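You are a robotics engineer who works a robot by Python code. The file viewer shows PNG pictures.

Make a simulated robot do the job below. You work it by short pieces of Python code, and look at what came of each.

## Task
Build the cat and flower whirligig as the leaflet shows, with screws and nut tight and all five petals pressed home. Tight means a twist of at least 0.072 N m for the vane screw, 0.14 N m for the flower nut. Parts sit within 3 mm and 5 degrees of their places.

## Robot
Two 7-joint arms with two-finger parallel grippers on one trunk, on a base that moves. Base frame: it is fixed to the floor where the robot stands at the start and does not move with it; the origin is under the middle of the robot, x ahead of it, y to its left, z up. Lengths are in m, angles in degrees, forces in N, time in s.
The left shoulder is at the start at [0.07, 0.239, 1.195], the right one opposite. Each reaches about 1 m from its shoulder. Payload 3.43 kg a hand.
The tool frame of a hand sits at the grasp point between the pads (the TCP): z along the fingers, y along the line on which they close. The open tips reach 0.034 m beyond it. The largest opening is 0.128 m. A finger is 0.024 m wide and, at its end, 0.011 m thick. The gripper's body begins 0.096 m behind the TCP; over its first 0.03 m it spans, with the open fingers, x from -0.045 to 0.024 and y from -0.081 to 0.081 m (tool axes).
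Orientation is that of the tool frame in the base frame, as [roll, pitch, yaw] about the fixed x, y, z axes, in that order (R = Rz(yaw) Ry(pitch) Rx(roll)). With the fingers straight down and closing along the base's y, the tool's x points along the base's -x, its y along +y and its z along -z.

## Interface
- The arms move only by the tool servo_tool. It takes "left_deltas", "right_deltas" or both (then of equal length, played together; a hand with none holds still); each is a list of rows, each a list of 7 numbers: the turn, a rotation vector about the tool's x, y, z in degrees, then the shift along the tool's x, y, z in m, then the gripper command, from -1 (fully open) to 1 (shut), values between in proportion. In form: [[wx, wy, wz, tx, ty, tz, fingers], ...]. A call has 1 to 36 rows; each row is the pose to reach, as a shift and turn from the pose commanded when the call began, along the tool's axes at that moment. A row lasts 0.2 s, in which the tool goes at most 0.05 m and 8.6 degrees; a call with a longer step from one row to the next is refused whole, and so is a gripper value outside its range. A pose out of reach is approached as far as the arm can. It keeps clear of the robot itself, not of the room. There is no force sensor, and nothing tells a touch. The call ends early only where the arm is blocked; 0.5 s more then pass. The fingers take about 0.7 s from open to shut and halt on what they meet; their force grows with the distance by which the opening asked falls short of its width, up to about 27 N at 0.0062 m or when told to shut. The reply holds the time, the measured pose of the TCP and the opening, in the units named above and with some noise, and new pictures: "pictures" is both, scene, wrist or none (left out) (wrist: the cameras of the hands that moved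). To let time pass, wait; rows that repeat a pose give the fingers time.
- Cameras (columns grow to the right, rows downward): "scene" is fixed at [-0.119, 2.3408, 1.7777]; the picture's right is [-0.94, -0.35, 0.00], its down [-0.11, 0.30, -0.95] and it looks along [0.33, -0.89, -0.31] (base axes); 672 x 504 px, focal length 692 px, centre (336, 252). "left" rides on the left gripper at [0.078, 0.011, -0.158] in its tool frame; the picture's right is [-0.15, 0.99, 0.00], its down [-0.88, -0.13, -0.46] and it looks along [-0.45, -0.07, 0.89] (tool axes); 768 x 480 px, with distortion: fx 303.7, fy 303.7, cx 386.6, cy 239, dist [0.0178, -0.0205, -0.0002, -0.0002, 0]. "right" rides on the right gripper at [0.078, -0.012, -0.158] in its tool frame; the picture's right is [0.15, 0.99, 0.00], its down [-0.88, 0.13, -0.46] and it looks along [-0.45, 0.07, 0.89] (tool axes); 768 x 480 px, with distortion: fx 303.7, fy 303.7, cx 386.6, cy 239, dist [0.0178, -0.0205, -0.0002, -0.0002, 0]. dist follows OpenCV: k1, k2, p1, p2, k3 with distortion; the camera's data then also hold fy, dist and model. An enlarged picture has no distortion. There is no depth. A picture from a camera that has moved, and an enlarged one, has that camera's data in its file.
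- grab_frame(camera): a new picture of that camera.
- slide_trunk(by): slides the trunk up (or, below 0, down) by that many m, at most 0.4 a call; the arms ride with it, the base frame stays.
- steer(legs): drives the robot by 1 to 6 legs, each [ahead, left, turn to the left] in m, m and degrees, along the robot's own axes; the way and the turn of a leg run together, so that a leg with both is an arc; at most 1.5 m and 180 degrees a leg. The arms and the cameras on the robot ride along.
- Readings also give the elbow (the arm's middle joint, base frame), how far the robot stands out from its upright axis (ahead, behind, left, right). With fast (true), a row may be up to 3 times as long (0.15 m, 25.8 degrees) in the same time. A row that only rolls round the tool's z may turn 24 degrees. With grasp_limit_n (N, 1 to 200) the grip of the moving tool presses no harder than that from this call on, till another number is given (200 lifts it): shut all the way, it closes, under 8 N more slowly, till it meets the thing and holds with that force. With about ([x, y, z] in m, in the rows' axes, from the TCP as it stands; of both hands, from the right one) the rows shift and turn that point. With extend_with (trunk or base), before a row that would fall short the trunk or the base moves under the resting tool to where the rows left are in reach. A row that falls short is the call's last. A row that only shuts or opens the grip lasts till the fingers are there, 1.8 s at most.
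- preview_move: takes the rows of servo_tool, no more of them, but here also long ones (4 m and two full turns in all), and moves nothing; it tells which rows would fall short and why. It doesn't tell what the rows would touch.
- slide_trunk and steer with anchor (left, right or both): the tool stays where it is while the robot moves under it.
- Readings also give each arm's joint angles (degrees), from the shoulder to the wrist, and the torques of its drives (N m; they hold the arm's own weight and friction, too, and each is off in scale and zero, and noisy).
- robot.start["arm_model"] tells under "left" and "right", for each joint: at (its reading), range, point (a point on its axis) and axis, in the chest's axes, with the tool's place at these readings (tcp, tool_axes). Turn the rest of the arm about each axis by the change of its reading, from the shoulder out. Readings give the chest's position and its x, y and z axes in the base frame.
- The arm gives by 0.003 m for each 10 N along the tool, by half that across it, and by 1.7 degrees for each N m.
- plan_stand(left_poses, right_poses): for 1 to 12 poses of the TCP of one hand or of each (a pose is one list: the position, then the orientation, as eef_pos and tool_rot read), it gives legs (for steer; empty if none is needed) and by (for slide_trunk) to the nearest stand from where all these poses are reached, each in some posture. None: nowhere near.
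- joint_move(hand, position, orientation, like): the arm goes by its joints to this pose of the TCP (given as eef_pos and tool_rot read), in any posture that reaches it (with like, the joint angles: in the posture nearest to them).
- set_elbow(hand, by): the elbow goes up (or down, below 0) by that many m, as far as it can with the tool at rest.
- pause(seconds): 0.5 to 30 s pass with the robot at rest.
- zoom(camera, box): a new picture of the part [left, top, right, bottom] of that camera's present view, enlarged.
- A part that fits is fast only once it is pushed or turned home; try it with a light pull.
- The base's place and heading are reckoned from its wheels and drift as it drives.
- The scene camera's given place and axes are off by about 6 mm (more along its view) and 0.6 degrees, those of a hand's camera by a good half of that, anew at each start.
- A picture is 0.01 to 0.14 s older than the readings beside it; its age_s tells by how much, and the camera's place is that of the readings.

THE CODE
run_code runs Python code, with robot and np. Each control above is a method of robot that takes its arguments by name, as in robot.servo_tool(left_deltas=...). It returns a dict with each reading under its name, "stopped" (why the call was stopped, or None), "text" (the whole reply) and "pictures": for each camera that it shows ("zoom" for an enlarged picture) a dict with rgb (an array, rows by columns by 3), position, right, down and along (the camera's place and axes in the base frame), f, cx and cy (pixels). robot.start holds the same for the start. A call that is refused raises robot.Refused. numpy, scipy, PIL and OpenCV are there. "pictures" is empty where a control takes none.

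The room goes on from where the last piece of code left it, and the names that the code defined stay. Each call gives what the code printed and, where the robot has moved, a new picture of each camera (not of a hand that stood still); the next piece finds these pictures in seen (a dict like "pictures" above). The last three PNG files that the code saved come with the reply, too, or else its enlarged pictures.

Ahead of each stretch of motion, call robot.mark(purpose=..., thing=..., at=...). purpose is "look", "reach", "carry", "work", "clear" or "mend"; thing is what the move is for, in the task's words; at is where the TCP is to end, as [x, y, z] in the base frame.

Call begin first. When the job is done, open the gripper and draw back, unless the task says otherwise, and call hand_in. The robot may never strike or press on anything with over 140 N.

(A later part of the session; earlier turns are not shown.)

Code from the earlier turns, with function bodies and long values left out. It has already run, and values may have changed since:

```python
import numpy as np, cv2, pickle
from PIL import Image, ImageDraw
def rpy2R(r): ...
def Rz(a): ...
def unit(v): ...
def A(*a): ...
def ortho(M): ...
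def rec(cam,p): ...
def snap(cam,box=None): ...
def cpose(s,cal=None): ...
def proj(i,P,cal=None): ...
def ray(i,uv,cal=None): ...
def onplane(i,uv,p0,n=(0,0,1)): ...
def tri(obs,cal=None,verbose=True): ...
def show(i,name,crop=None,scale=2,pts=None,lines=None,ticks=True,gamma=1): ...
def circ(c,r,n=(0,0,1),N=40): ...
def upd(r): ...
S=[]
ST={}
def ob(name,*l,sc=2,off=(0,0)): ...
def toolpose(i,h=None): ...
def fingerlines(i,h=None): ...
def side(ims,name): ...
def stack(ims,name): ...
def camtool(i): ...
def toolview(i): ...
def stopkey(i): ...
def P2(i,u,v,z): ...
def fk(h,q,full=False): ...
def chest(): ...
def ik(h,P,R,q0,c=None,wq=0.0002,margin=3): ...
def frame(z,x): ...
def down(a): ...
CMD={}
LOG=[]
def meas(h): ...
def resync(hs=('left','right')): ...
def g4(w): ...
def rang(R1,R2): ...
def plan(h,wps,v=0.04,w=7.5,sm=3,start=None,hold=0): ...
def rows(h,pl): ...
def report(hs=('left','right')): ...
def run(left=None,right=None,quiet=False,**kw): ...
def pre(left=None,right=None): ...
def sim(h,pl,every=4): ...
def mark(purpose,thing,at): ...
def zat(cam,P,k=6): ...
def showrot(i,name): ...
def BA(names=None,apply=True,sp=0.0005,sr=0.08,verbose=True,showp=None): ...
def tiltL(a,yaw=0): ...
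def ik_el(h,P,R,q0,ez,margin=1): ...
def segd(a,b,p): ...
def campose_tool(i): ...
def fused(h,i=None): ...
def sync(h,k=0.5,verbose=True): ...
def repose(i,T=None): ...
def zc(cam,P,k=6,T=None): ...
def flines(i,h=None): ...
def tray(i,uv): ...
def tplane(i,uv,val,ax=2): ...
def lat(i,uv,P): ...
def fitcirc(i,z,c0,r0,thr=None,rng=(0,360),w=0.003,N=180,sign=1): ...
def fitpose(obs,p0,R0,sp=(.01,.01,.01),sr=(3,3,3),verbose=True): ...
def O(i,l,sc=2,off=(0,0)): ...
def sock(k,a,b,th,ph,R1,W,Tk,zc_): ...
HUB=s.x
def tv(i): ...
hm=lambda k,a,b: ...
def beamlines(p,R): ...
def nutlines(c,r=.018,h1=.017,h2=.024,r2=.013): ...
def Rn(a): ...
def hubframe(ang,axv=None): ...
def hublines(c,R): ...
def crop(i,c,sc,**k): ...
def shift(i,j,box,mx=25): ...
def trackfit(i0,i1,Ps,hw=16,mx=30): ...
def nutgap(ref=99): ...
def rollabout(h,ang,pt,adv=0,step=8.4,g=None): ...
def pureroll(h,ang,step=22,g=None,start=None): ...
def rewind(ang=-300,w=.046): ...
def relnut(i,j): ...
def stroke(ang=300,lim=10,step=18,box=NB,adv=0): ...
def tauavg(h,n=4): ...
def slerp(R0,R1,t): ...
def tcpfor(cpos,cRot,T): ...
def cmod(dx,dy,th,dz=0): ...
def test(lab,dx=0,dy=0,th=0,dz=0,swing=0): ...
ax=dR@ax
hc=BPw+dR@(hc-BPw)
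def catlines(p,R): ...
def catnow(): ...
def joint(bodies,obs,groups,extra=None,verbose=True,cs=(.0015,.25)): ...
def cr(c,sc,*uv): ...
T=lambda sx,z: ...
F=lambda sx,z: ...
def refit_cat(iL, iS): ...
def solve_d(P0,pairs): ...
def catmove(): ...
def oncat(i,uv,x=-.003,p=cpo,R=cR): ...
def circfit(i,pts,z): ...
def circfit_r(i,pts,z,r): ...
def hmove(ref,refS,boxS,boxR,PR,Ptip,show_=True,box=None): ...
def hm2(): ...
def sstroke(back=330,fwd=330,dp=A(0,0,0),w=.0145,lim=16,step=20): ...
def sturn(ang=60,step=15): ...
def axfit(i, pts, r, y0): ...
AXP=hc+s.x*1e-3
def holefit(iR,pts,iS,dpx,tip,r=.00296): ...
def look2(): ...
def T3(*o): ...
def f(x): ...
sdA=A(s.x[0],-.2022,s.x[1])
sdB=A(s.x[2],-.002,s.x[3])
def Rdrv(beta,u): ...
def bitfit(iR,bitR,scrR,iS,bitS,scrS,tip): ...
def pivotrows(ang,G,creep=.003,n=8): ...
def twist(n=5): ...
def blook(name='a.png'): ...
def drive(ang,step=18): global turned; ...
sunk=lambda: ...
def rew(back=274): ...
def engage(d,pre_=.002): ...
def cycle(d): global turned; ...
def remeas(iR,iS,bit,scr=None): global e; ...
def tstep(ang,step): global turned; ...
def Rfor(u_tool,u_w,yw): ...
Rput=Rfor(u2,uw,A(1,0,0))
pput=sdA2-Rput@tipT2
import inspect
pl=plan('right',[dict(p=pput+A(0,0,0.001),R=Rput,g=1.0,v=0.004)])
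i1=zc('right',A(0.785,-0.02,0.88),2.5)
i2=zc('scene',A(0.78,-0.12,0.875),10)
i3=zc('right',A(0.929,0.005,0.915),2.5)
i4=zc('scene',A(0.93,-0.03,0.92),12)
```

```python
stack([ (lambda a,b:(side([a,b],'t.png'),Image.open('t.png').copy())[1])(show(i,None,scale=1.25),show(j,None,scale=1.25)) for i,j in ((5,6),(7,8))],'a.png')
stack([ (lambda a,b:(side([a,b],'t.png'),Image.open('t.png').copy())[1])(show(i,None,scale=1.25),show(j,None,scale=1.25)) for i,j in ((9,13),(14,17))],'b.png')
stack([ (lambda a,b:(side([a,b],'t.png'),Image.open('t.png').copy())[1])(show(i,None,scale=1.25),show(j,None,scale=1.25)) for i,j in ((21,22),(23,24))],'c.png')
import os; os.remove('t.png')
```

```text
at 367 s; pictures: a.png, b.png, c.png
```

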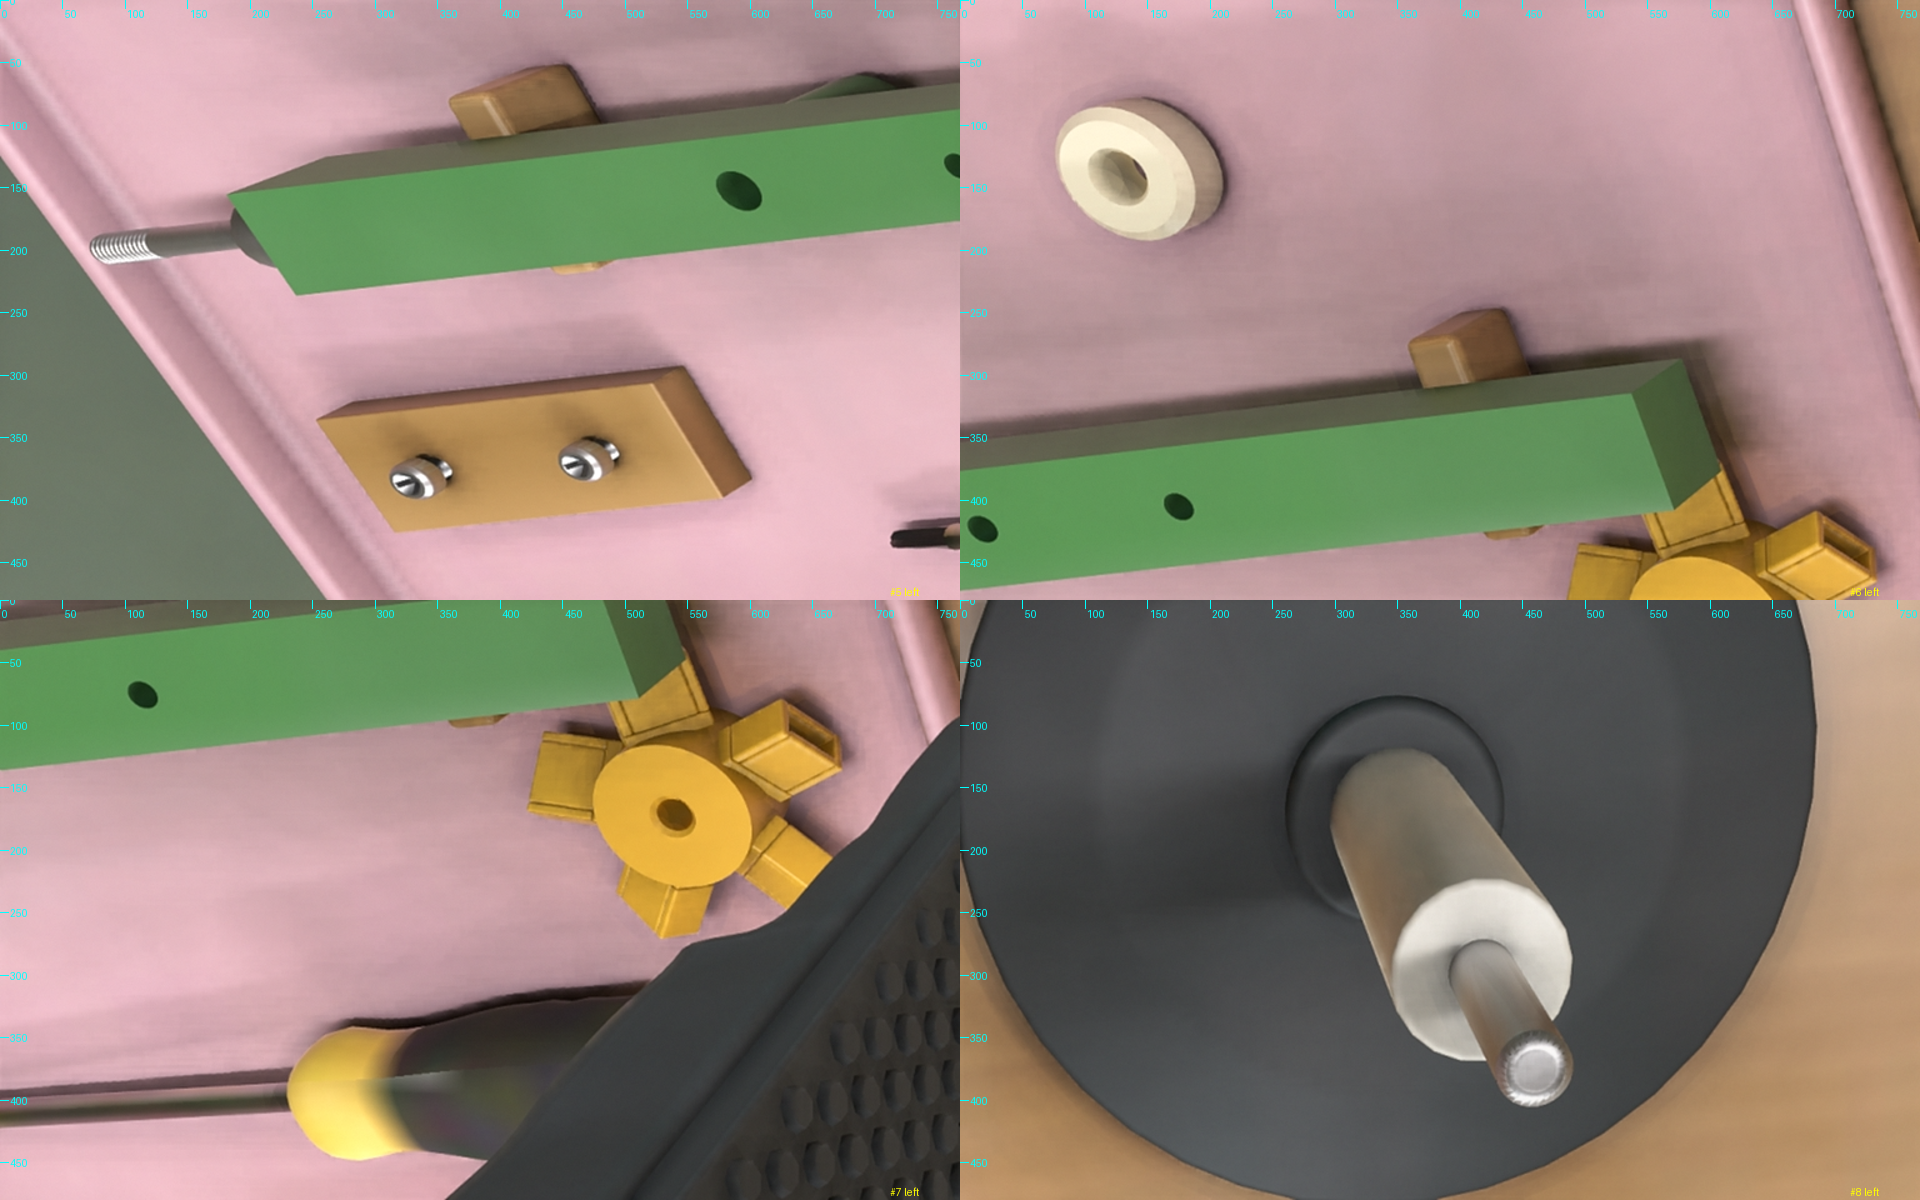

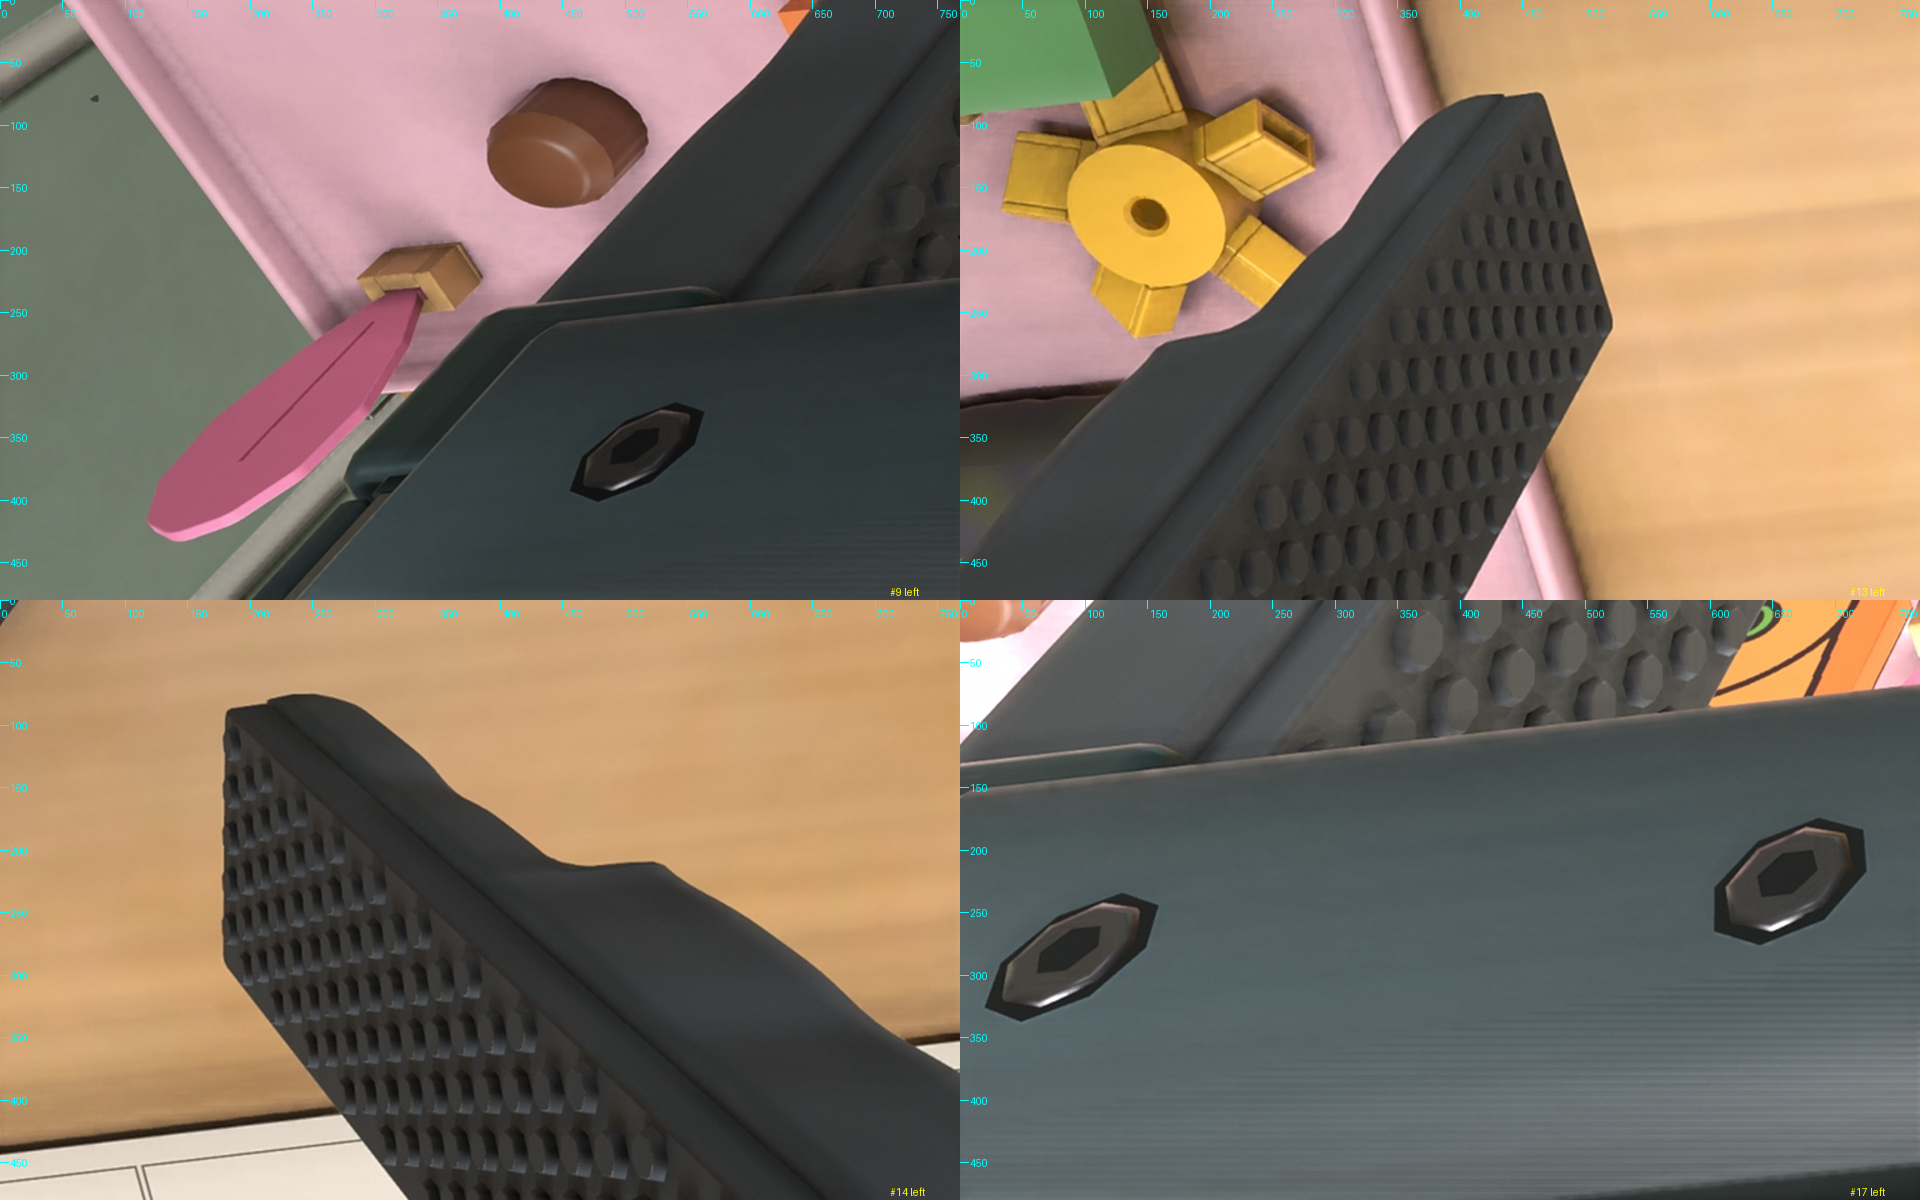

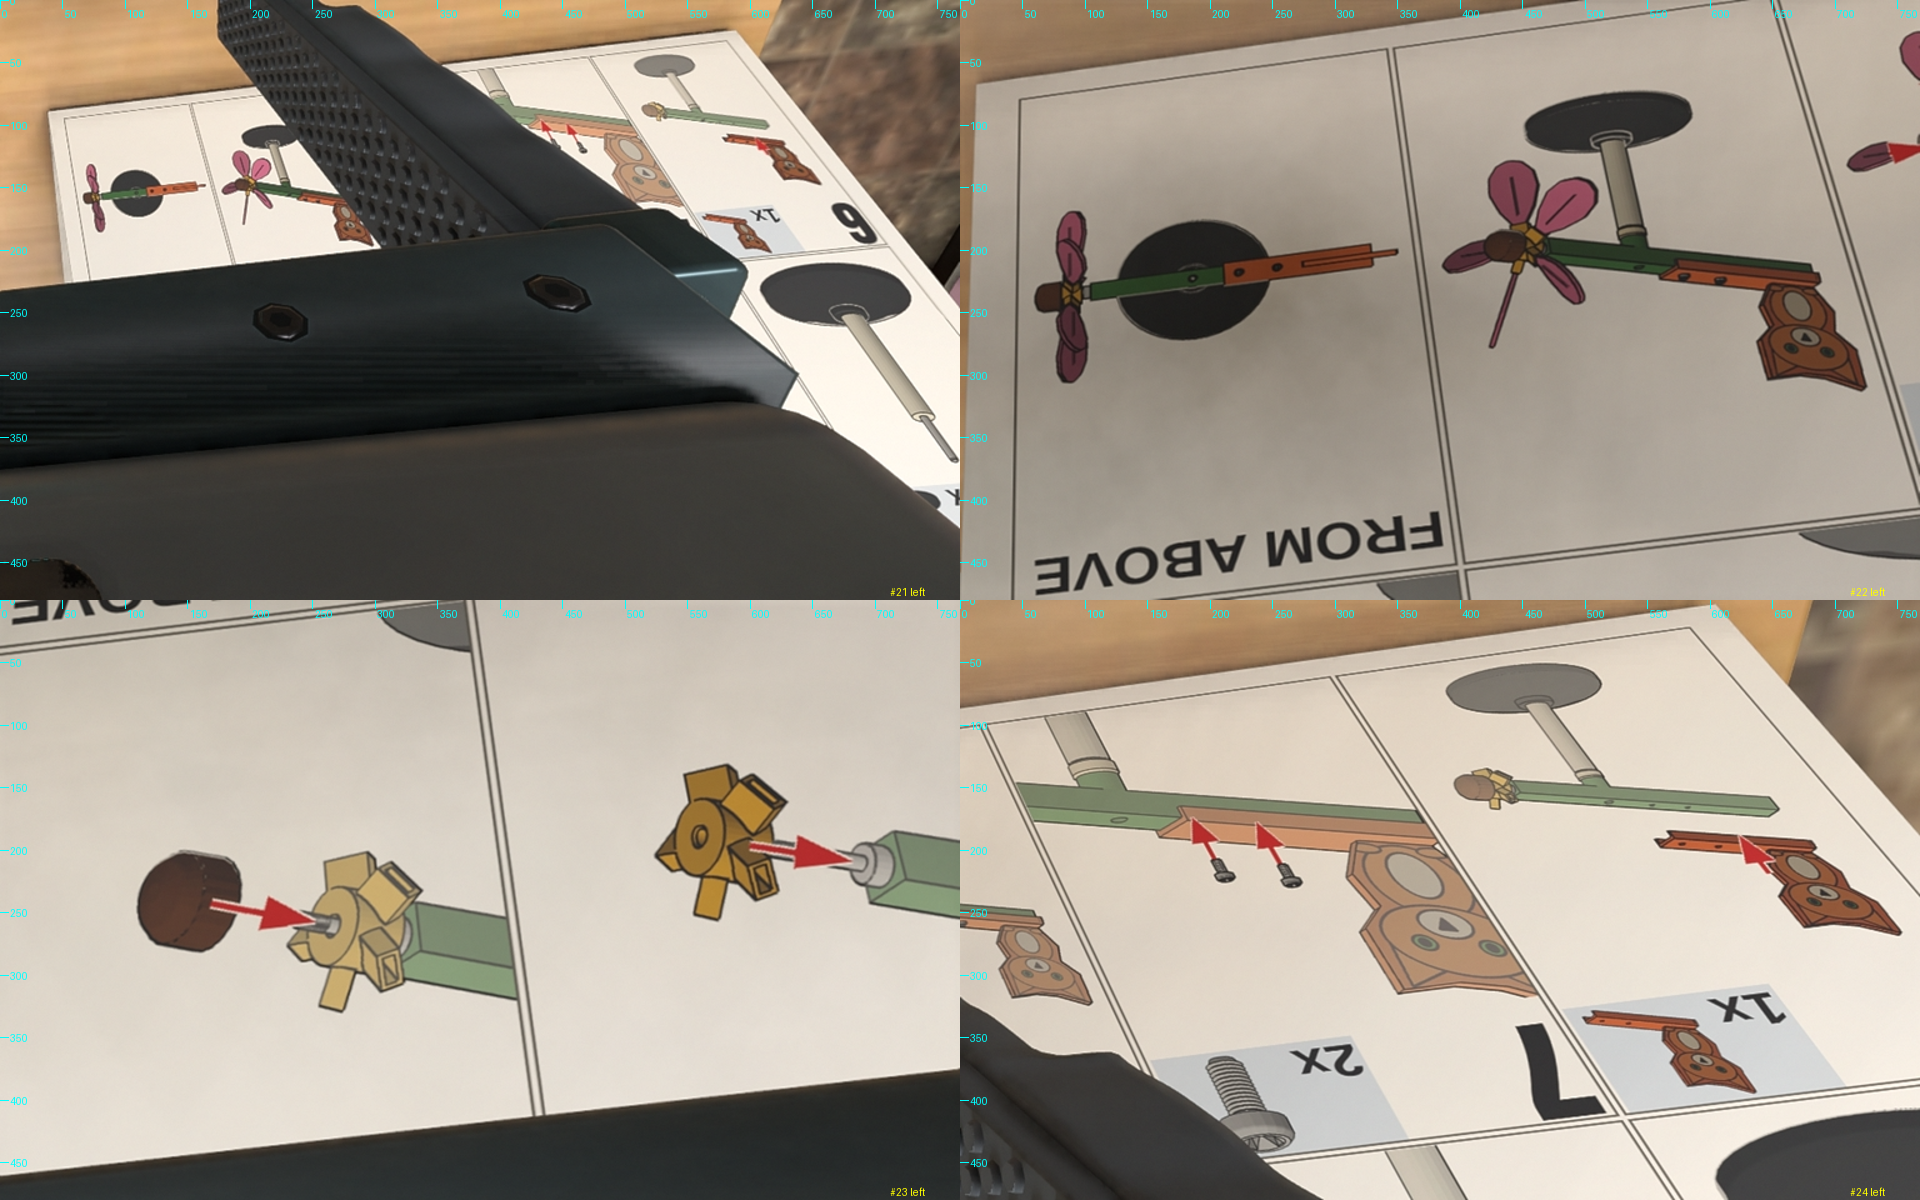

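```python
side([show(3,None,scale=1.4),show(4,None,scale=1.4)],'a.png')
i=snap('scene',(222,285,262,315)); j=snap('scene',(230,295,280,333))
side([show(i,None,scale=1.4),show(j,None,scale=1.4)],'b.png')
# list stored pictures that look at the leaflet's petal step
P=A(0.85,0.46,0.93)
for k in range(len(S)):
    if S[k]['cam']=='scene': continue
    try:
        uv=proj(k,P); d=S[k]['R'][:,2]@(P-S[k]['pos'])
        if d>0 and 0<uv[0]<768 and 0<uv[1]<480: print(k,S[k]['cam'],round(S[k]['f']),round(S[k]['f']/d/1000,2),np.round(uv))
    except Exception as e: pass
```

```text
1 left 304 0.71 [576. 272.]
2 right 304 0.48 [689. 386.]
21 left 591 1.38 [340. 145.]
25 right 304 0.54 [688. 332.]
88 right 1516 2.68 [729. 460.]
90 right 1520 2.47 [704. 470.]
117 right 1516 2.54 [134. 455.]
118 right 1824 3.05 [ 89. 477.]
121 right 1520 2.54 [131. 446.]
123 right 304 0.51 [341. 251.]
152 left 304 1.31 [141. 394.]
156 left 304 1.31 [142. 394.]
177 right 1032 2.94 [349. 160.]
291 right 304 0.64 [552. 147.]
308 right 1327 2.36 [ 53. 465.]
309 right 1327 2.36 [ 53. 465.]
316 right 1327 2.37 [ 49. 465.]
323 right 1327 2.37 [ 47. 466.]
330 right 1327 2.37 [ 48. 465.]
337 right 1327 2.37 [ 48. 470.]
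344 right 1327 2.38 [ 44. 466.]
at 367 s; pictures: a.png, b.png
```

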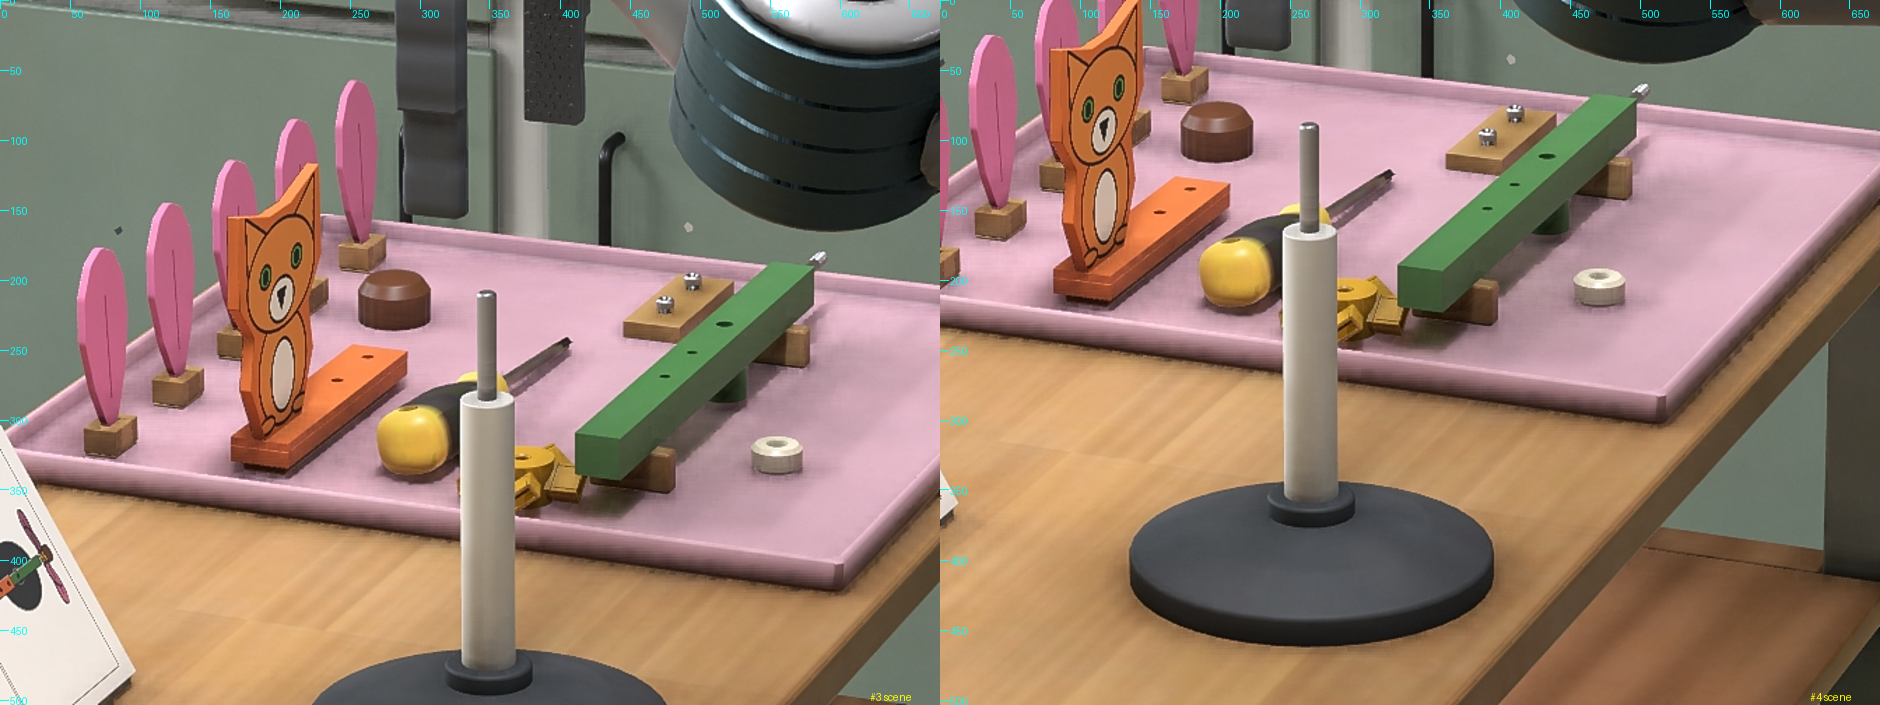

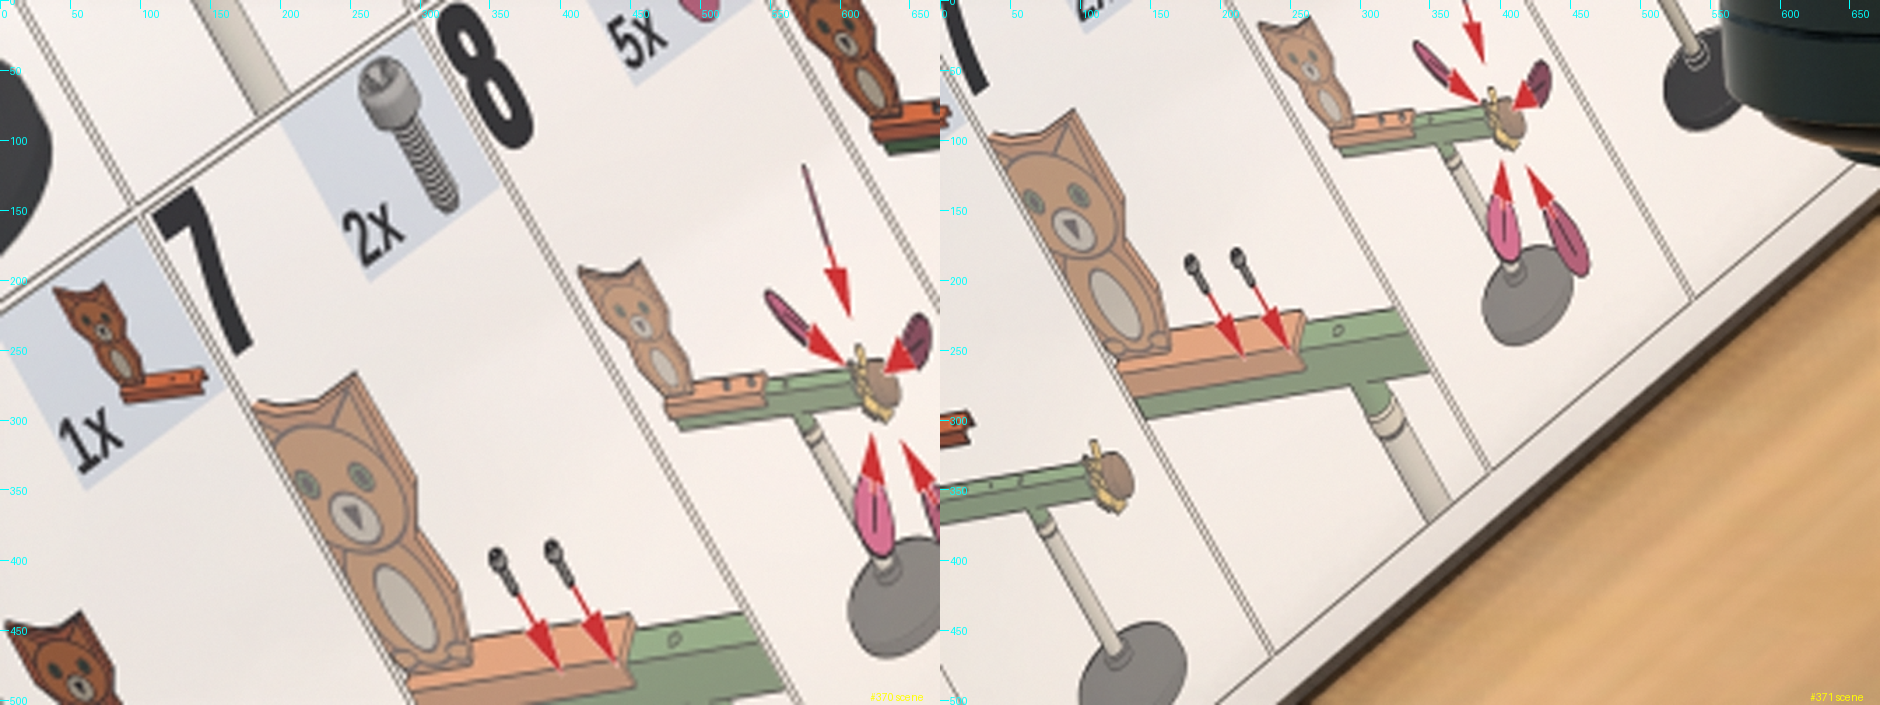

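```python
i=snap('scene',(240,275,260,290)); 
j=zc('scene',A(0.645,0.149,1.055),18)
side([show(i,None,scale=1.4),show(j,None,scale=1.4)],'a.png')
side([show(234,None,scale=1.25),show(243,None,scale=1.25)],'b.png')
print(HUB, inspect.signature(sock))
for a,b in((1,1),(1,-1),(-1,-1),(-1,1)): print(hm(0,a,b))
print(hubframe(0), hc, AXP, ax)
```

```text
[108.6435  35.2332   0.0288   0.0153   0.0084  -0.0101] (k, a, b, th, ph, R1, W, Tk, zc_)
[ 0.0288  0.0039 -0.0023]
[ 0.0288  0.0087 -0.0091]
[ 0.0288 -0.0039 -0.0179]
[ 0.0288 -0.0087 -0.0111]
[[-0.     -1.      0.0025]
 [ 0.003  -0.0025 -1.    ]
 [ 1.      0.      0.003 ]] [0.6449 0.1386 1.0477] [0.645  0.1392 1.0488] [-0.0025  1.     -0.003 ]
at 367 s; pictures: a.png, b.png
```

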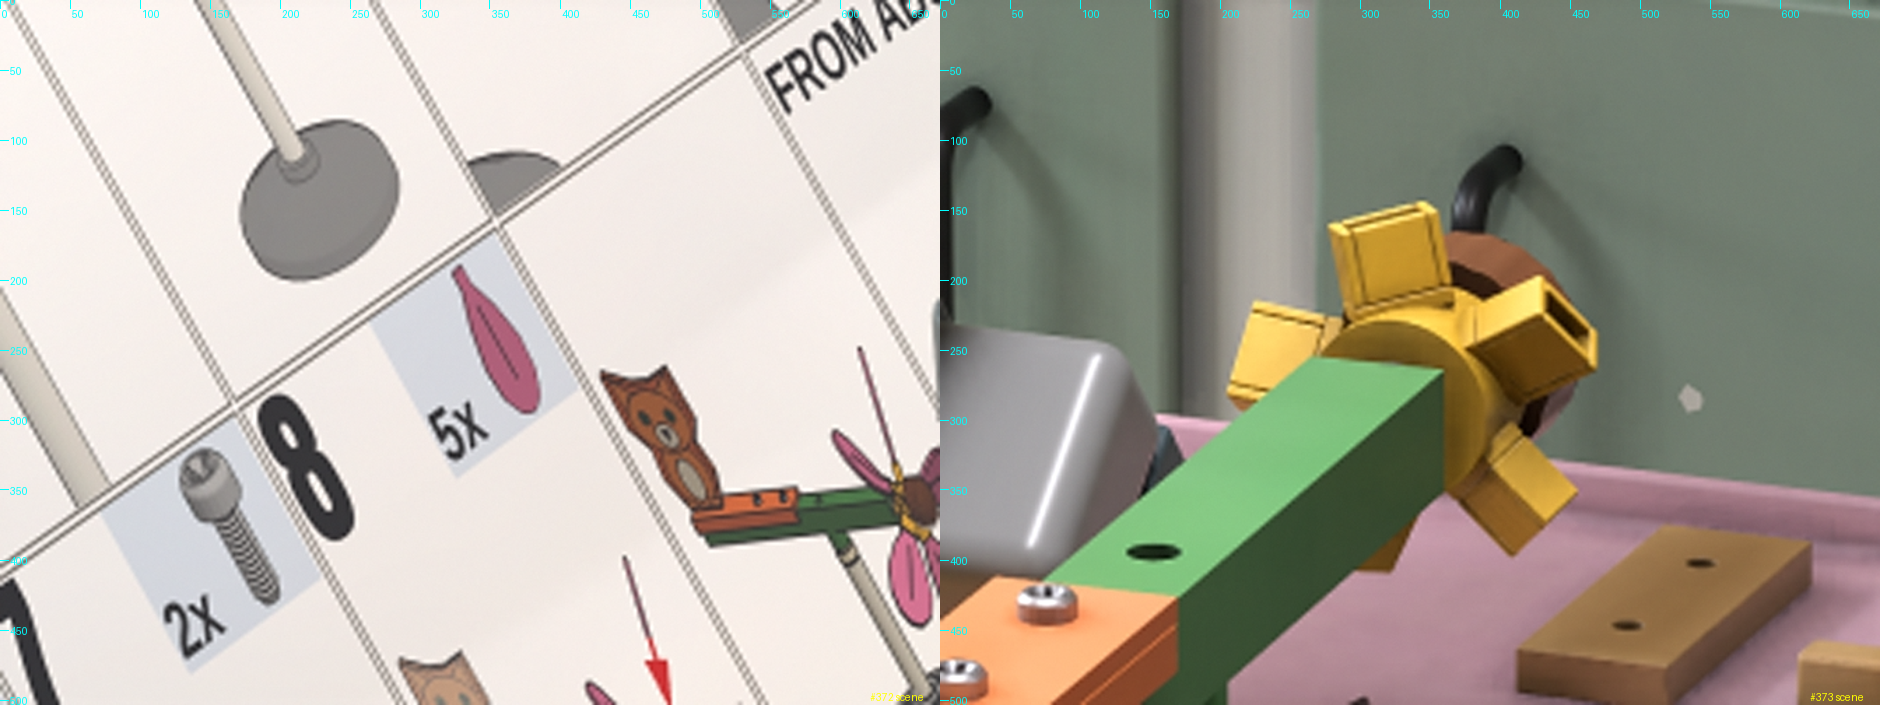

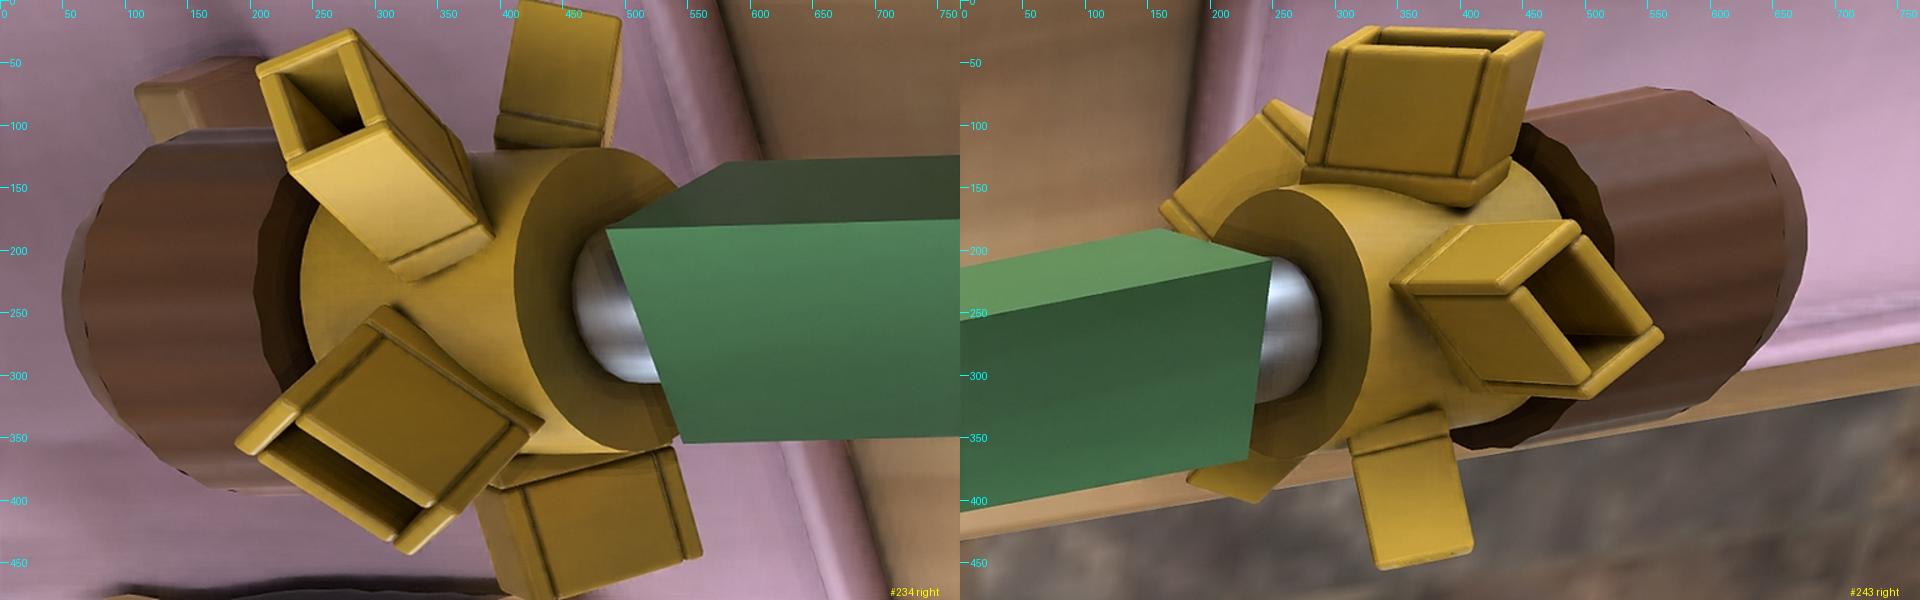

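```python
print(type(LOG[0]), LOG[0] if not isinstance(LOG[0],dict) else LOG[0].keys())
for k,l in enumerate(LOG):
    st=l if isinstance(l,dict) else [x for x in l if isinstance(x,dict)][0]
    p=st['right_eef_pos']
    if abs(p[2]-1.048)<0.01 and p[1]<0.13:
        Rm=rpy2R(st['right_tool_rot']); a=np.degrees(np.arctan2(Rm[0,0],Rm[2,0]))
        print(k,round(st['t'],1),np.round(p,4),'a',round(a,1),'gap',st['right_finger_gap'],'J7',st['right_joint angles'][6],'tau7',st['right_joint torques'][6], 'L',st['left_joint torques'][6])
```

```text
<class 'tuple'> ({'stopped': None, 't': 9.8, 'left_eef_pos': [0.6451, 0.5218, 1.0434], 'left_tool_rot': [-177.9, -80.0, -92.0], 'left_finger_gap': 0.0498, 'left_joint angles': [44.5, 74.4, -63.0, 80.6, 163.4, -82.2, 71.7], 'left_joint torques': [12.55, 14.67, 7.32, 1.28, 1.23, -0.29, 0.02], 'left_elbow': [0.3247, 0.7462, 1.2009], 'right_eef_pos': [0.6297, -0.0756, 0.9568], 'right_tool_rot': [179.9, 0.4, 90.1], 'right_finger_gap': 0.042, 'right_joint angles': [76.9, 42.7, -90.1, 123.3, -103.2, 88.0, -9.2], 'right_joint torques': [22.83, 0.91, 8.06, 1.98, 0.19, 0.42, -0.03], 'right_elbow': [0.5413, -0.4038, 1.2155], 'trunk travel left (down, up)': [-0.772, 0.168], 'robot x, y, heading': [0.1454, 0.1034, -0.1], 'stands out': [0.569, 0.299, 0.726, 0.573], 'chest position': [0.1465, 0.1026, 1.2899], 'chest axes': [[1.0, 0.0016, -0.0034], [-0.0016, 1.0, -0.0011], [0.0033, 0.0011, 1.0]], "left joints allow a turn about the tool's z of": [280.0, -100.0], "right joints allow a turn about the tool's z of": [190.0, -160.0]}, {'left': (array([0.646, 0.52 , 1.04 ]), array([[ 0.    , -1.    ,  0.    ],
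       [-0.1736, -0.    , -0.9848],
       [ 0.9848,  0.    , -0.1736]])), 'right': (array([ 0.631, -0.077,  0.955]), array([[-0.,  1., -0.],
       [ 1.,  0.,  0.],
       [ 0., -0., -1.]]))})
21 64.0 [0.6468 0.0259 1.0477] a -18.2 gap 0.057 J7 -108.9 tau7 0.03 L 0.22
22 65.5 [0.6455 0.0813 1.0465] a -18.2 gap 0.057 J7 -104.3 tau7 0.09 L 0.22
23 67.1 [0.6458 0.094  1.0482] a -18.2 gap 0.057 J7 -103.3 tau7 0.14 L 0.22
24 68.7 [0.6473 0.1213 1.0478] a -18.2 gap 0.057 J7 -102.4 tau7 0.06 L 0.14
25 70.6 [0.6477 0.0669 1.0493] a -18.2 gap 0.0681 J7 -105.1 tau7 0.0 L 0.25
29 84.0 [0.6448 0.0756 1.0502] a -74.9 gap 0.0344 J7 -155.6 tau7 0.11 L 0.27
30 85.4 [0.6449 0.0866 1.049 ] a -74.9 gap 0.0344 J7 -154.6 tau7 0.09 L 0.25
31 86.4 [0.6446 0.0896 1.0495] a -74.9 gap 0.0344 J7 -154.6 tau7 0.1 L 0.32
32 87.4 [0.6439 0.093  1.0483] a -74.9 gap 0.0344 J7 -154.3 tau7 0.01 L 0.35
33 88.3 [0.644  0.0959 1.0488] a -74.9 gap 0.0344 J7 -153.9 tau7 0.17 L 0.33
34 89.3 [0.644  0.0959 1.0488] a -74.9 gap 0.0344 J7 -153.8 tau7 0.1 L 0.21
35 97.2 [0.644  0.0973 1.0473] a -135.0 gap 0.0348 J7 62.0 tau7 0.1 L 0.27
36 101.2 [0.6459 0.0993 1.0482] a -75.4 gap 0.0458 J7 -152.5 tau7 0.03 L 0.28
37 103.5 [0.6457 0.099  1.0483] a -74.9 gap 0.0354 J7 -152.1 tau7 0.1 L 0.17
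38 107.4 [0.6446 0.0984 1.0484] a -134.8 gap 0.0354 J7 62.0 tau7 -0.01 L 0.31
39 111.1 [0.6443 0.0984 1.0482] a -75.1 gap 0.0457 J7 -152.8 tau7 0.07 L 0.22
40 113.1 [0.645  0.0987 1.0484] a -74.9 gap 0.0352 J7 -152.8 tau7 0.01 L 0.22
41 117.1 [0.6444 0.0991 1.0482] a -134.6 gap 0.0352 J7 62.6 tau7 0.14 L 0.27
42 120.8 [0.6445 0.0981 1.0485] a -74.9 gap 0.046 J7 -152.7 tau7 0.11 L 0.08
43 122.6 [0.6459 0.0982 1.0493] a -75.0 gap 0.0347 J7 -152.4 tau7 0.09 L 0.36
44 127.4 [0.6459 0.0987 1.0491] a -135.1 gap 0.0346 J7 62.7 tau7 0.12 L 0.42
45 129.2 [0.6454 0.0997 1.0486] a -35.0 gap 0.0346 J7 156.7 tau7 0.06 L 0.23
46 133.4 [0.6457 0.0996 1.0484] a -35.0 gap 0.0458 J7 -105.8 tau7 0.0 L 0.24
47 135.3 [0.6453 0.1008 1.0492] a -34.8 gap 0.0347 J7 -105.2 tau7 0.18 L 0.04
48 137.6 [0.6443 0.1    1.0487] a 108.7 gap 0.0353 J7 3.7 tau7 0.29 L -0.01
49 140.1 [0.6447 0.1    1.049 ] a 108.8 gap 0.0351 J7 3.9 tau7 0.22 L 0.01
50 141.3 [0.6447 0.1005 1.0497] a 132.8 gap 0.0348 J7 20.3 tau7 0.25 L 0.03
51 143.1 [0.6443 0.1006 1.0497] a 133.0 gap 0.0498 J7 20.6 tau7 0.02 L 0.16
52 148.3 [ 0.8494 -0.0096  1.0492] a 93.8 gap 0.0367 J7 -34.8 tau7 0.05 L 0.18
at 367 s; pictures: none, as the robot has not moved
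```

```python
p0,R0=CMD['right']
pn=A(0.6452,0.1003,1.0485)
wp=[dict(p=p0,R=R0,g=g4(0.045),n=3)]
pl0=plan('right',wp)
print(len(pl0),[round(x[2],2) for x in pl0])
Ra=Rn(0)
pl1=plan('right',[dict(p=p0+A(0,0,0.045),R=R0,g=g4(0.045),v=0.02),dict(p=A(0.74,-0.01,1.02),R=slerp(R0,Ra,0.4),g=g4(0.05)),dict(p=A(0.66,0.03,1.05),R=slerp(R0,Ra,0.9),g=g4(0.05)),dict(p=pn-ax*0.03,R=Ra,g=g4(0.05),v=0.02)],start=(p0,R0,g4(0.045)))
print(len(pl1)); sim('right',pl1,2); print(pre(None,pl0+pl1))
for k in range(150,190): 
    st=S[k]['st']
    if S[k]['cam']=='right' and abs(st['right_eef_pos'][2]-1.048)<0.01 and st['right_eef_pos'][1]<0.13: print(k,st['t'],st['right_eef_pos'],round(S[k]['f']))
for k in range(60,150): 
    st=S[k]['st']
    if S[k]['cam']=='right' and abs(st['right_eef_pos'][2]-1.048)<0.01 and st['right_eef_pos'][1]<0.13: print(k,st['t'],st['right_eef_pos'],round(S[k]['f']))
```

```text
6 [0.96, 0.84, 0.64, 0.46, 0.34, 0.3]
24
0 [ 0.785 -0.016  0.904] [  90.    9. -126.   76.  -92.   95.  -15.] 0.000 0.0 [ 0.67 -0.11  1.27]
2 [ 0.785 -0.016  0.929] [  92.   10. -125.   78.  -90.   96.  -14.] 0.000 0.0 [ 0.67 -0.12  1.29]
4 [ 0.778 -0.015  0.957] [  96.   16. -122.   86.  -89.   93.  -14.] 0.000 0.0 [ 0.66 -0.16  1.32]
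6 [ 0.766 -0.013  0.978] [  98.   25. -116.   95.  -88.   85.  -14.] 0.000 0.0 [ 0.65 -0.23  1.33]
8 [ 0.753 -0.012  0.998] [  98.   34. -111.  102.  -87.   77.  -16.] 0.000 0.0 [ 0.63 -0.29  1.33]
10 [ 0.74  -0.009  1.016] [  97.   43. -106.  107.  -84.   68.  -20.] 0.000 0.0 [ 0.6  -0.35  1.32]
12 [ 0.723 -0.002  1.026] [  93.   51. -102.  112.  -80.   58.  -26.] 0.000 0.0 [ 0.56 -0.39  1.3 ]
14 [0.706 0.007 1.033] [ 87.  57. -98. 114. -74.  47. -35.] 0.000 0.0 [ 0.53 -0.43  1.27]
16 [0.689 0.016 1.039] [ 77.  61. -92. 116. -62.  38. -49.] 0.000 0.0 [ 0.5  -0.45  1.24]
18 [0.671 0.025 1.046] [ 62.  64. -81. 116. -45.  33. -71.] 0.000 0.0 [ 0.47 -0.46  1.19]
20 [0.655 0.045 1.049] [ 47.  61. -68. 115. -31.  32. -88.] 0.000 0.0 [ 0.45 -0.45  1.14]
22 [0.647 0.067 1.049] [ 39.  57. -62. 114. -25.  32. -97.] 0.000 0.0 [ 0.45 -0.44  1.1 ]
23 [0.645 0.07  1.049] [ 37.  56. -61. 114. -25.  32. -98.] 0.000 0.0 [ 0.44 -0.43  1.09]
30 rows: every row is in reach
None
81 64.0 [0.6468 0.0259 1.0477] 1523
83 65.5 [0.6455 0.0813 1.0465] 1516
86 67.1 [0.6458 0.094  1.0482] 1522
88 68.7 [0.6473 0.1213 1.0478] 1516
90 70.6 [0.6477 0.0669 1.0493] 1520
99 84.0 [0.6448 0.0756 1.0502] 1516
102 85.4 [0.6449 0.0866 1.049 ] 1516
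106 86.4 [0.6446 0.0896 1.0495] 1516
108 87.4 [0.6439 0.093  1.0483] 1515
110 88.3 [0.644  0.0959 1.0488] 1515
112 89.3 [0.644  0.0959 1.0488] 1515
114 97.2 [0.644  0.0973 1.0473] 1516
117 101.2 [0.6459 0.0993 1.0482] 1516
118 103.5 [0.6457 0.099  1.0483] 1824
119 107.4 [0.6446 0.0984 1.0484] 1824
121 111.1 [0.6443 0.0984 1.0482] 1520
123 111.1 [0.6443 0.0984 1.0482] 304
124 111.1 [0.6443 0.0984 1.0482] 1824
126 113.1 [0.645  0.0987 1.0484] 1824
127 117.1 [0.6444 0.0991 1.0482] 1824
128 120.8 [0.6445 0.0981 1.0485] 1824
129 122.6 [0.6459 0.0982 1.0493] 1824
130 127.4 [0.6459 0.0987 1.0491] 1824
131 129.2 [0.6454 0.0997 1.0486] 1824
132 133.4 [0.6457 0.0996 1.0484] 1824
133 135.3 [0.6453 0.1008 1.0492] 1824
134 137.6 [0.6443 0.1    1.0487] 1824
135 137.6 [0.6443 0.1    1.0487] 1824
136 140.1 [0.6447 0.1    1.049 ] 1824
137 141.3 [0.6447 0.1005 1.0497] 1824
138 143.1 [0.6443 0.1006 1.0497] 1824
139 148.3 [ 0.8494 -0.0096  1.0492] 304
141 148.3 [ 0.8494 -0.0096  1.0492] 1523
142 148.3 [ 0.8494 -0.0096  1.0492] 1518
at 367 s; pictures: scene
```

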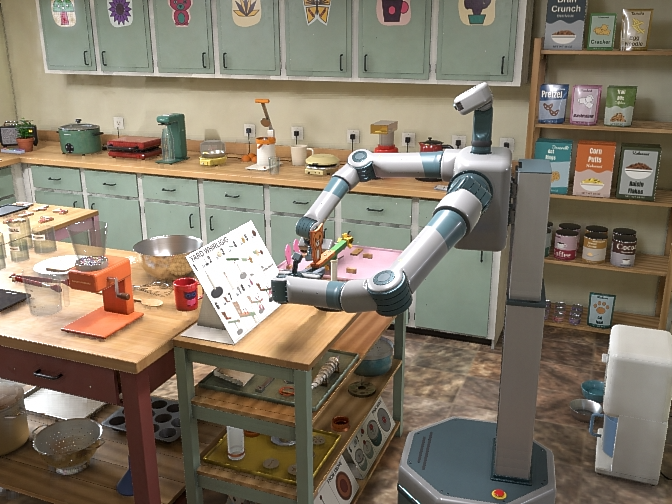

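```python
mark('clear','screwdriver',p0+A(0,0,0.045))
g=g4(0.045)
rows=[(p0,R0,0.6),(p0,R0,0.45),(p0,R0,g),(p0,R0,g),(p0,R0,g)]+pl1[:3]
r=run(None,rows,quiet=True)
print(meas('right')[0],ST['right_finger_gap'])
i1=zc('right',A(0.785,-0.04,0.88),2.5); i2=zc('scene',A(0.78,-0.12,0.875),10)
side([show(i1,None,scale=1.2,lines=[[sdA,sdB]]),show(i2,None,scale=1.2,lines=[[sdA,sdB]])],'a.png')
```

```text
Traceback (most recent call last):
  File "code192", line 4, in <module>
    r=run(None,rows,quiet=True)
TypeError: 'list' object is not callable
at 367 s; pictures: none, as the robot has not moved
```

```python
import dis
myrows=rows
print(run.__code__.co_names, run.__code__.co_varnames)
dis.dis(run)
dis.dis(pre)
```

```text
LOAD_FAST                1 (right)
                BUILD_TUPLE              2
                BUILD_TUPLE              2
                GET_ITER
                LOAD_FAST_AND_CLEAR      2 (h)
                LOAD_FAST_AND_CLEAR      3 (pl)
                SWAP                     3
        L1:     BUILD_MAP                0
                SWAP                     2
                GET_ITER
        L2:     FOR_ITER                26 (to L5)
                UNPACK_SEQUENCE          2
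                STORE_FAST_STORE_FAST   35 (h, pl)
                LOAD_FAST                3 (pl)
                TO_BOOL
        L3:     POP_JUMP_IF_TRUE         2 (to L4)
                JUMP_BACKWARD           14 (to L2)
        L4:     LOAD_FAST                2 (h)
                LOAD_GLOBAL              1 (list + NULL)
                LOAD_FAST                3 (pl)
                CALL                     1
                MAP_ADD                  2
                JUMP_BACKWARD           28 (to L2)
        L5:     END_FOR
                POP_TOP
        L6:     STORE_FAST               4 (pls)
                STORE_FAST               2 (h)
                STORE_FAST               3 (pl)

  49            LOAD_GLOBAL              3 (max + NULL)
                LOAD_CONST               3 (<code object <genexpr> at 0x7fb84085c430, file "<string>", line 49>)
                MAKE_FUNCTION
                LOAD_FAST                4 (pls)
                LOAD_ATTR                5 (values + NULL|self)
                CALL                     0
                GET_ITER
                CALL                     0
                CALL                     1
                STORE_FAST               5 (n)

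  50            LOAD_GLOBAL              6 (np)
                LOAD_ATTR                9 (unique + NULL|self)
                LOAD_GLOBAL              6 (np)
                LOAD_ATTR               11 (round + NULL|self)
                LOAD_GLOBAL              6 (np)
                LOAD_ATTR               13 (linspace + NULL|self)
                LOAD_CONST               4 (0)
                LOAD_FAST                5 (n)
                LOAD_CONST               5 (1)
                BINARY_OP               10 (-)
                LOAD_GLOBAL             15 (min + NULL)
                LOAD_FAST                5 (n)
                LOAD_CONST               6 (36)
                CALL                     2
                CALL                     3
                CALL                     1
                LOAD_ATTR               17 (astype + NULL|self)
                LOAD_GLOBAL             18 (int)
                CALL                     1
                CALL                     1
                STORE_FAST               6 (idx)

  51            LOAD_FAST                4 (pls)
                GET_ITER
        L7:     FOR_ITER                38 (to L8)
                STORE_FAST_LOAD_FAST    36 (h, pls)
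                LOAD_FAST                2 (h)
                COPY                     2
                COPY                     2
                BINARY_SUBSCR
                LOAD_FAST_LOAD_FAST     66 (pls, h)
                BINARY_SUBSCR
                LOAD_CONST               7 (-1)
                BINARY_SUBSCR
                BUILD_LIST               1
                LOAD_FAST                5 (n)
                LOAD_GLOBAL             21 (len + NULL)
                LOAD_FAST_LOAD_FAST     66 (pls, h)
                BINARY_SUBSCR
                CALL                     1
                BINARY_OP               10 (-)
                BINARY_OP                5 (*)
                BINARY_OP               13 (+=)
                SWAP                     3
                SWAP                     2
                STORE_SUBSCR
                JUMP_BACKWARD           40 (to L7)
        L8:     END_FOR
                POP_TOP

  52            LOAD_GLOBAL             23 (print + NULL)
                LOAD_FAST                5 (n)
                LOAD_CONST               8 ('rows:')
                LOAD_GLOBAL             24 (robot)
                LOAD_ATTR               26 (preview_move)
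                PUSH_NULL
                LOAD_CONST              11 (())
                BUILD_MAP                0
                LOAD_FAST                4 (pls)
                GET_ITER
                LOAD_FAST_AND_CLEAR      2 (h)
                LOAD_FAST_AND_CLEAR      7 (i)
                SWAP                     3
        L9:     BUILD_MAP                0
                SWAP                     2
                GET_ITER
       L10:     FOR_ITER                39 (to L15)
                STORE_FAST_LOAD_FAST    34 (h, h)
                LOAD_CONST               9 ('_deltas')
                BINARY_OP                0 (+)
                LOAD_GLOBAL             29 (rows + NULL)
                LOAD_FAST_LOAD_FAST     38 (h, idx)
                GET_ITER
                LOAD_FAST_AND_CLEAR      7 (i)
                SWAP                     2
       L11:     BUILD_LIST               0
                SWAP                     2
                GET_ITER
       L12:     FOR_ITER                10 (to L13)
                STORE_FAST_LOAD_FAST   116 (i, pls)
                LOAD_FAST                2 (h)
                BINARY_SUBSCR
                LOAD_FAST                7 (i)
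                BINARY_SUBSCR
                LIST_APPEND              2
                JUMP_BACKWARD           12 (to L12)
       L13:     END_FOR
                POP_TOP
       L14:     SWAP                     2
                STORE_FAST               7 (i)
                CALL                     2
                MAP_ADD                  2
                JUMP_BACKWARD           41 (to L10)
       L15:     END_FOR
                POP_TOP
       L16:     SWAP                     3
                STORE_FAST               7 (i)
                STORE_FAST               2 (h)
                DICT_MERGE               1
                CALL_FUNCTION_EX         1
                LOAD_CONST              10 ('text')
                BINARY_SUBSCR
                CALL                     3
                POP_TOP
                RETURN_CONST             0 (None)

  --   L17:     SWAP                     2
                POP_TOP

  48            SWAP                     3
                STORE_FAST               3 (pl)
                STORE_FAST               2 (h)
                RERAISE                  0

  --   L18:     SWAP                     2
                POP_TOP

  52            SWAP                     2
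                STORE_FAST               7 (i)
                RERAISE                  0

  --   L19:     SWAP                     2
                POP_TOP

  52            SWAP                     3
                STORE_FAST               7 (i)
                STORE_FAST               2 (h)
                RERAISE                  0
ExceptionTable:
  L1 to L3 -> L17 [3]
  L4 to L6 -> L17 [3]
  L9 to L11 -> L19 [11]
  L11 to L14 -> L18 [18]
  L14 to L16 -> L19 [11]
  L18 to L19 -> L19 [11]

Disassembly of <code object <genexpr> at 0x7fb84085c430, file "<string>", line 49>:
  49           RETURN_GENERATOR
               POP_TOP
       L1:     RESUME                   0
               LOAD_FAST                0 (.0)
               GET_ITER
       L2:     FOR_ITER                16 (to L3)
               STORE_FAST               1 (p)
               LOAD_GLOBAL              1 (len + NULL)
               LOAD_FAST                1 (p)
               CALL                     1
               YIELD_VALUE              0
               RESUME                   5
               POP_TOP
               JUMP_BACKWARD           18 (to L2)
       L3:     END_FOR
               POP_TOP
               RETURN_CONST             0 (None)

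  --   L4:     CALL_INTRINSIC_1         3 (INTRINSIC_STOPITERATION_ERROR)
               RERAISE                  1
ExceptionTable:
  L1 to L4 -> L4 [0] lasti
at 367 s; pictures: none, as the robot has not moved
```

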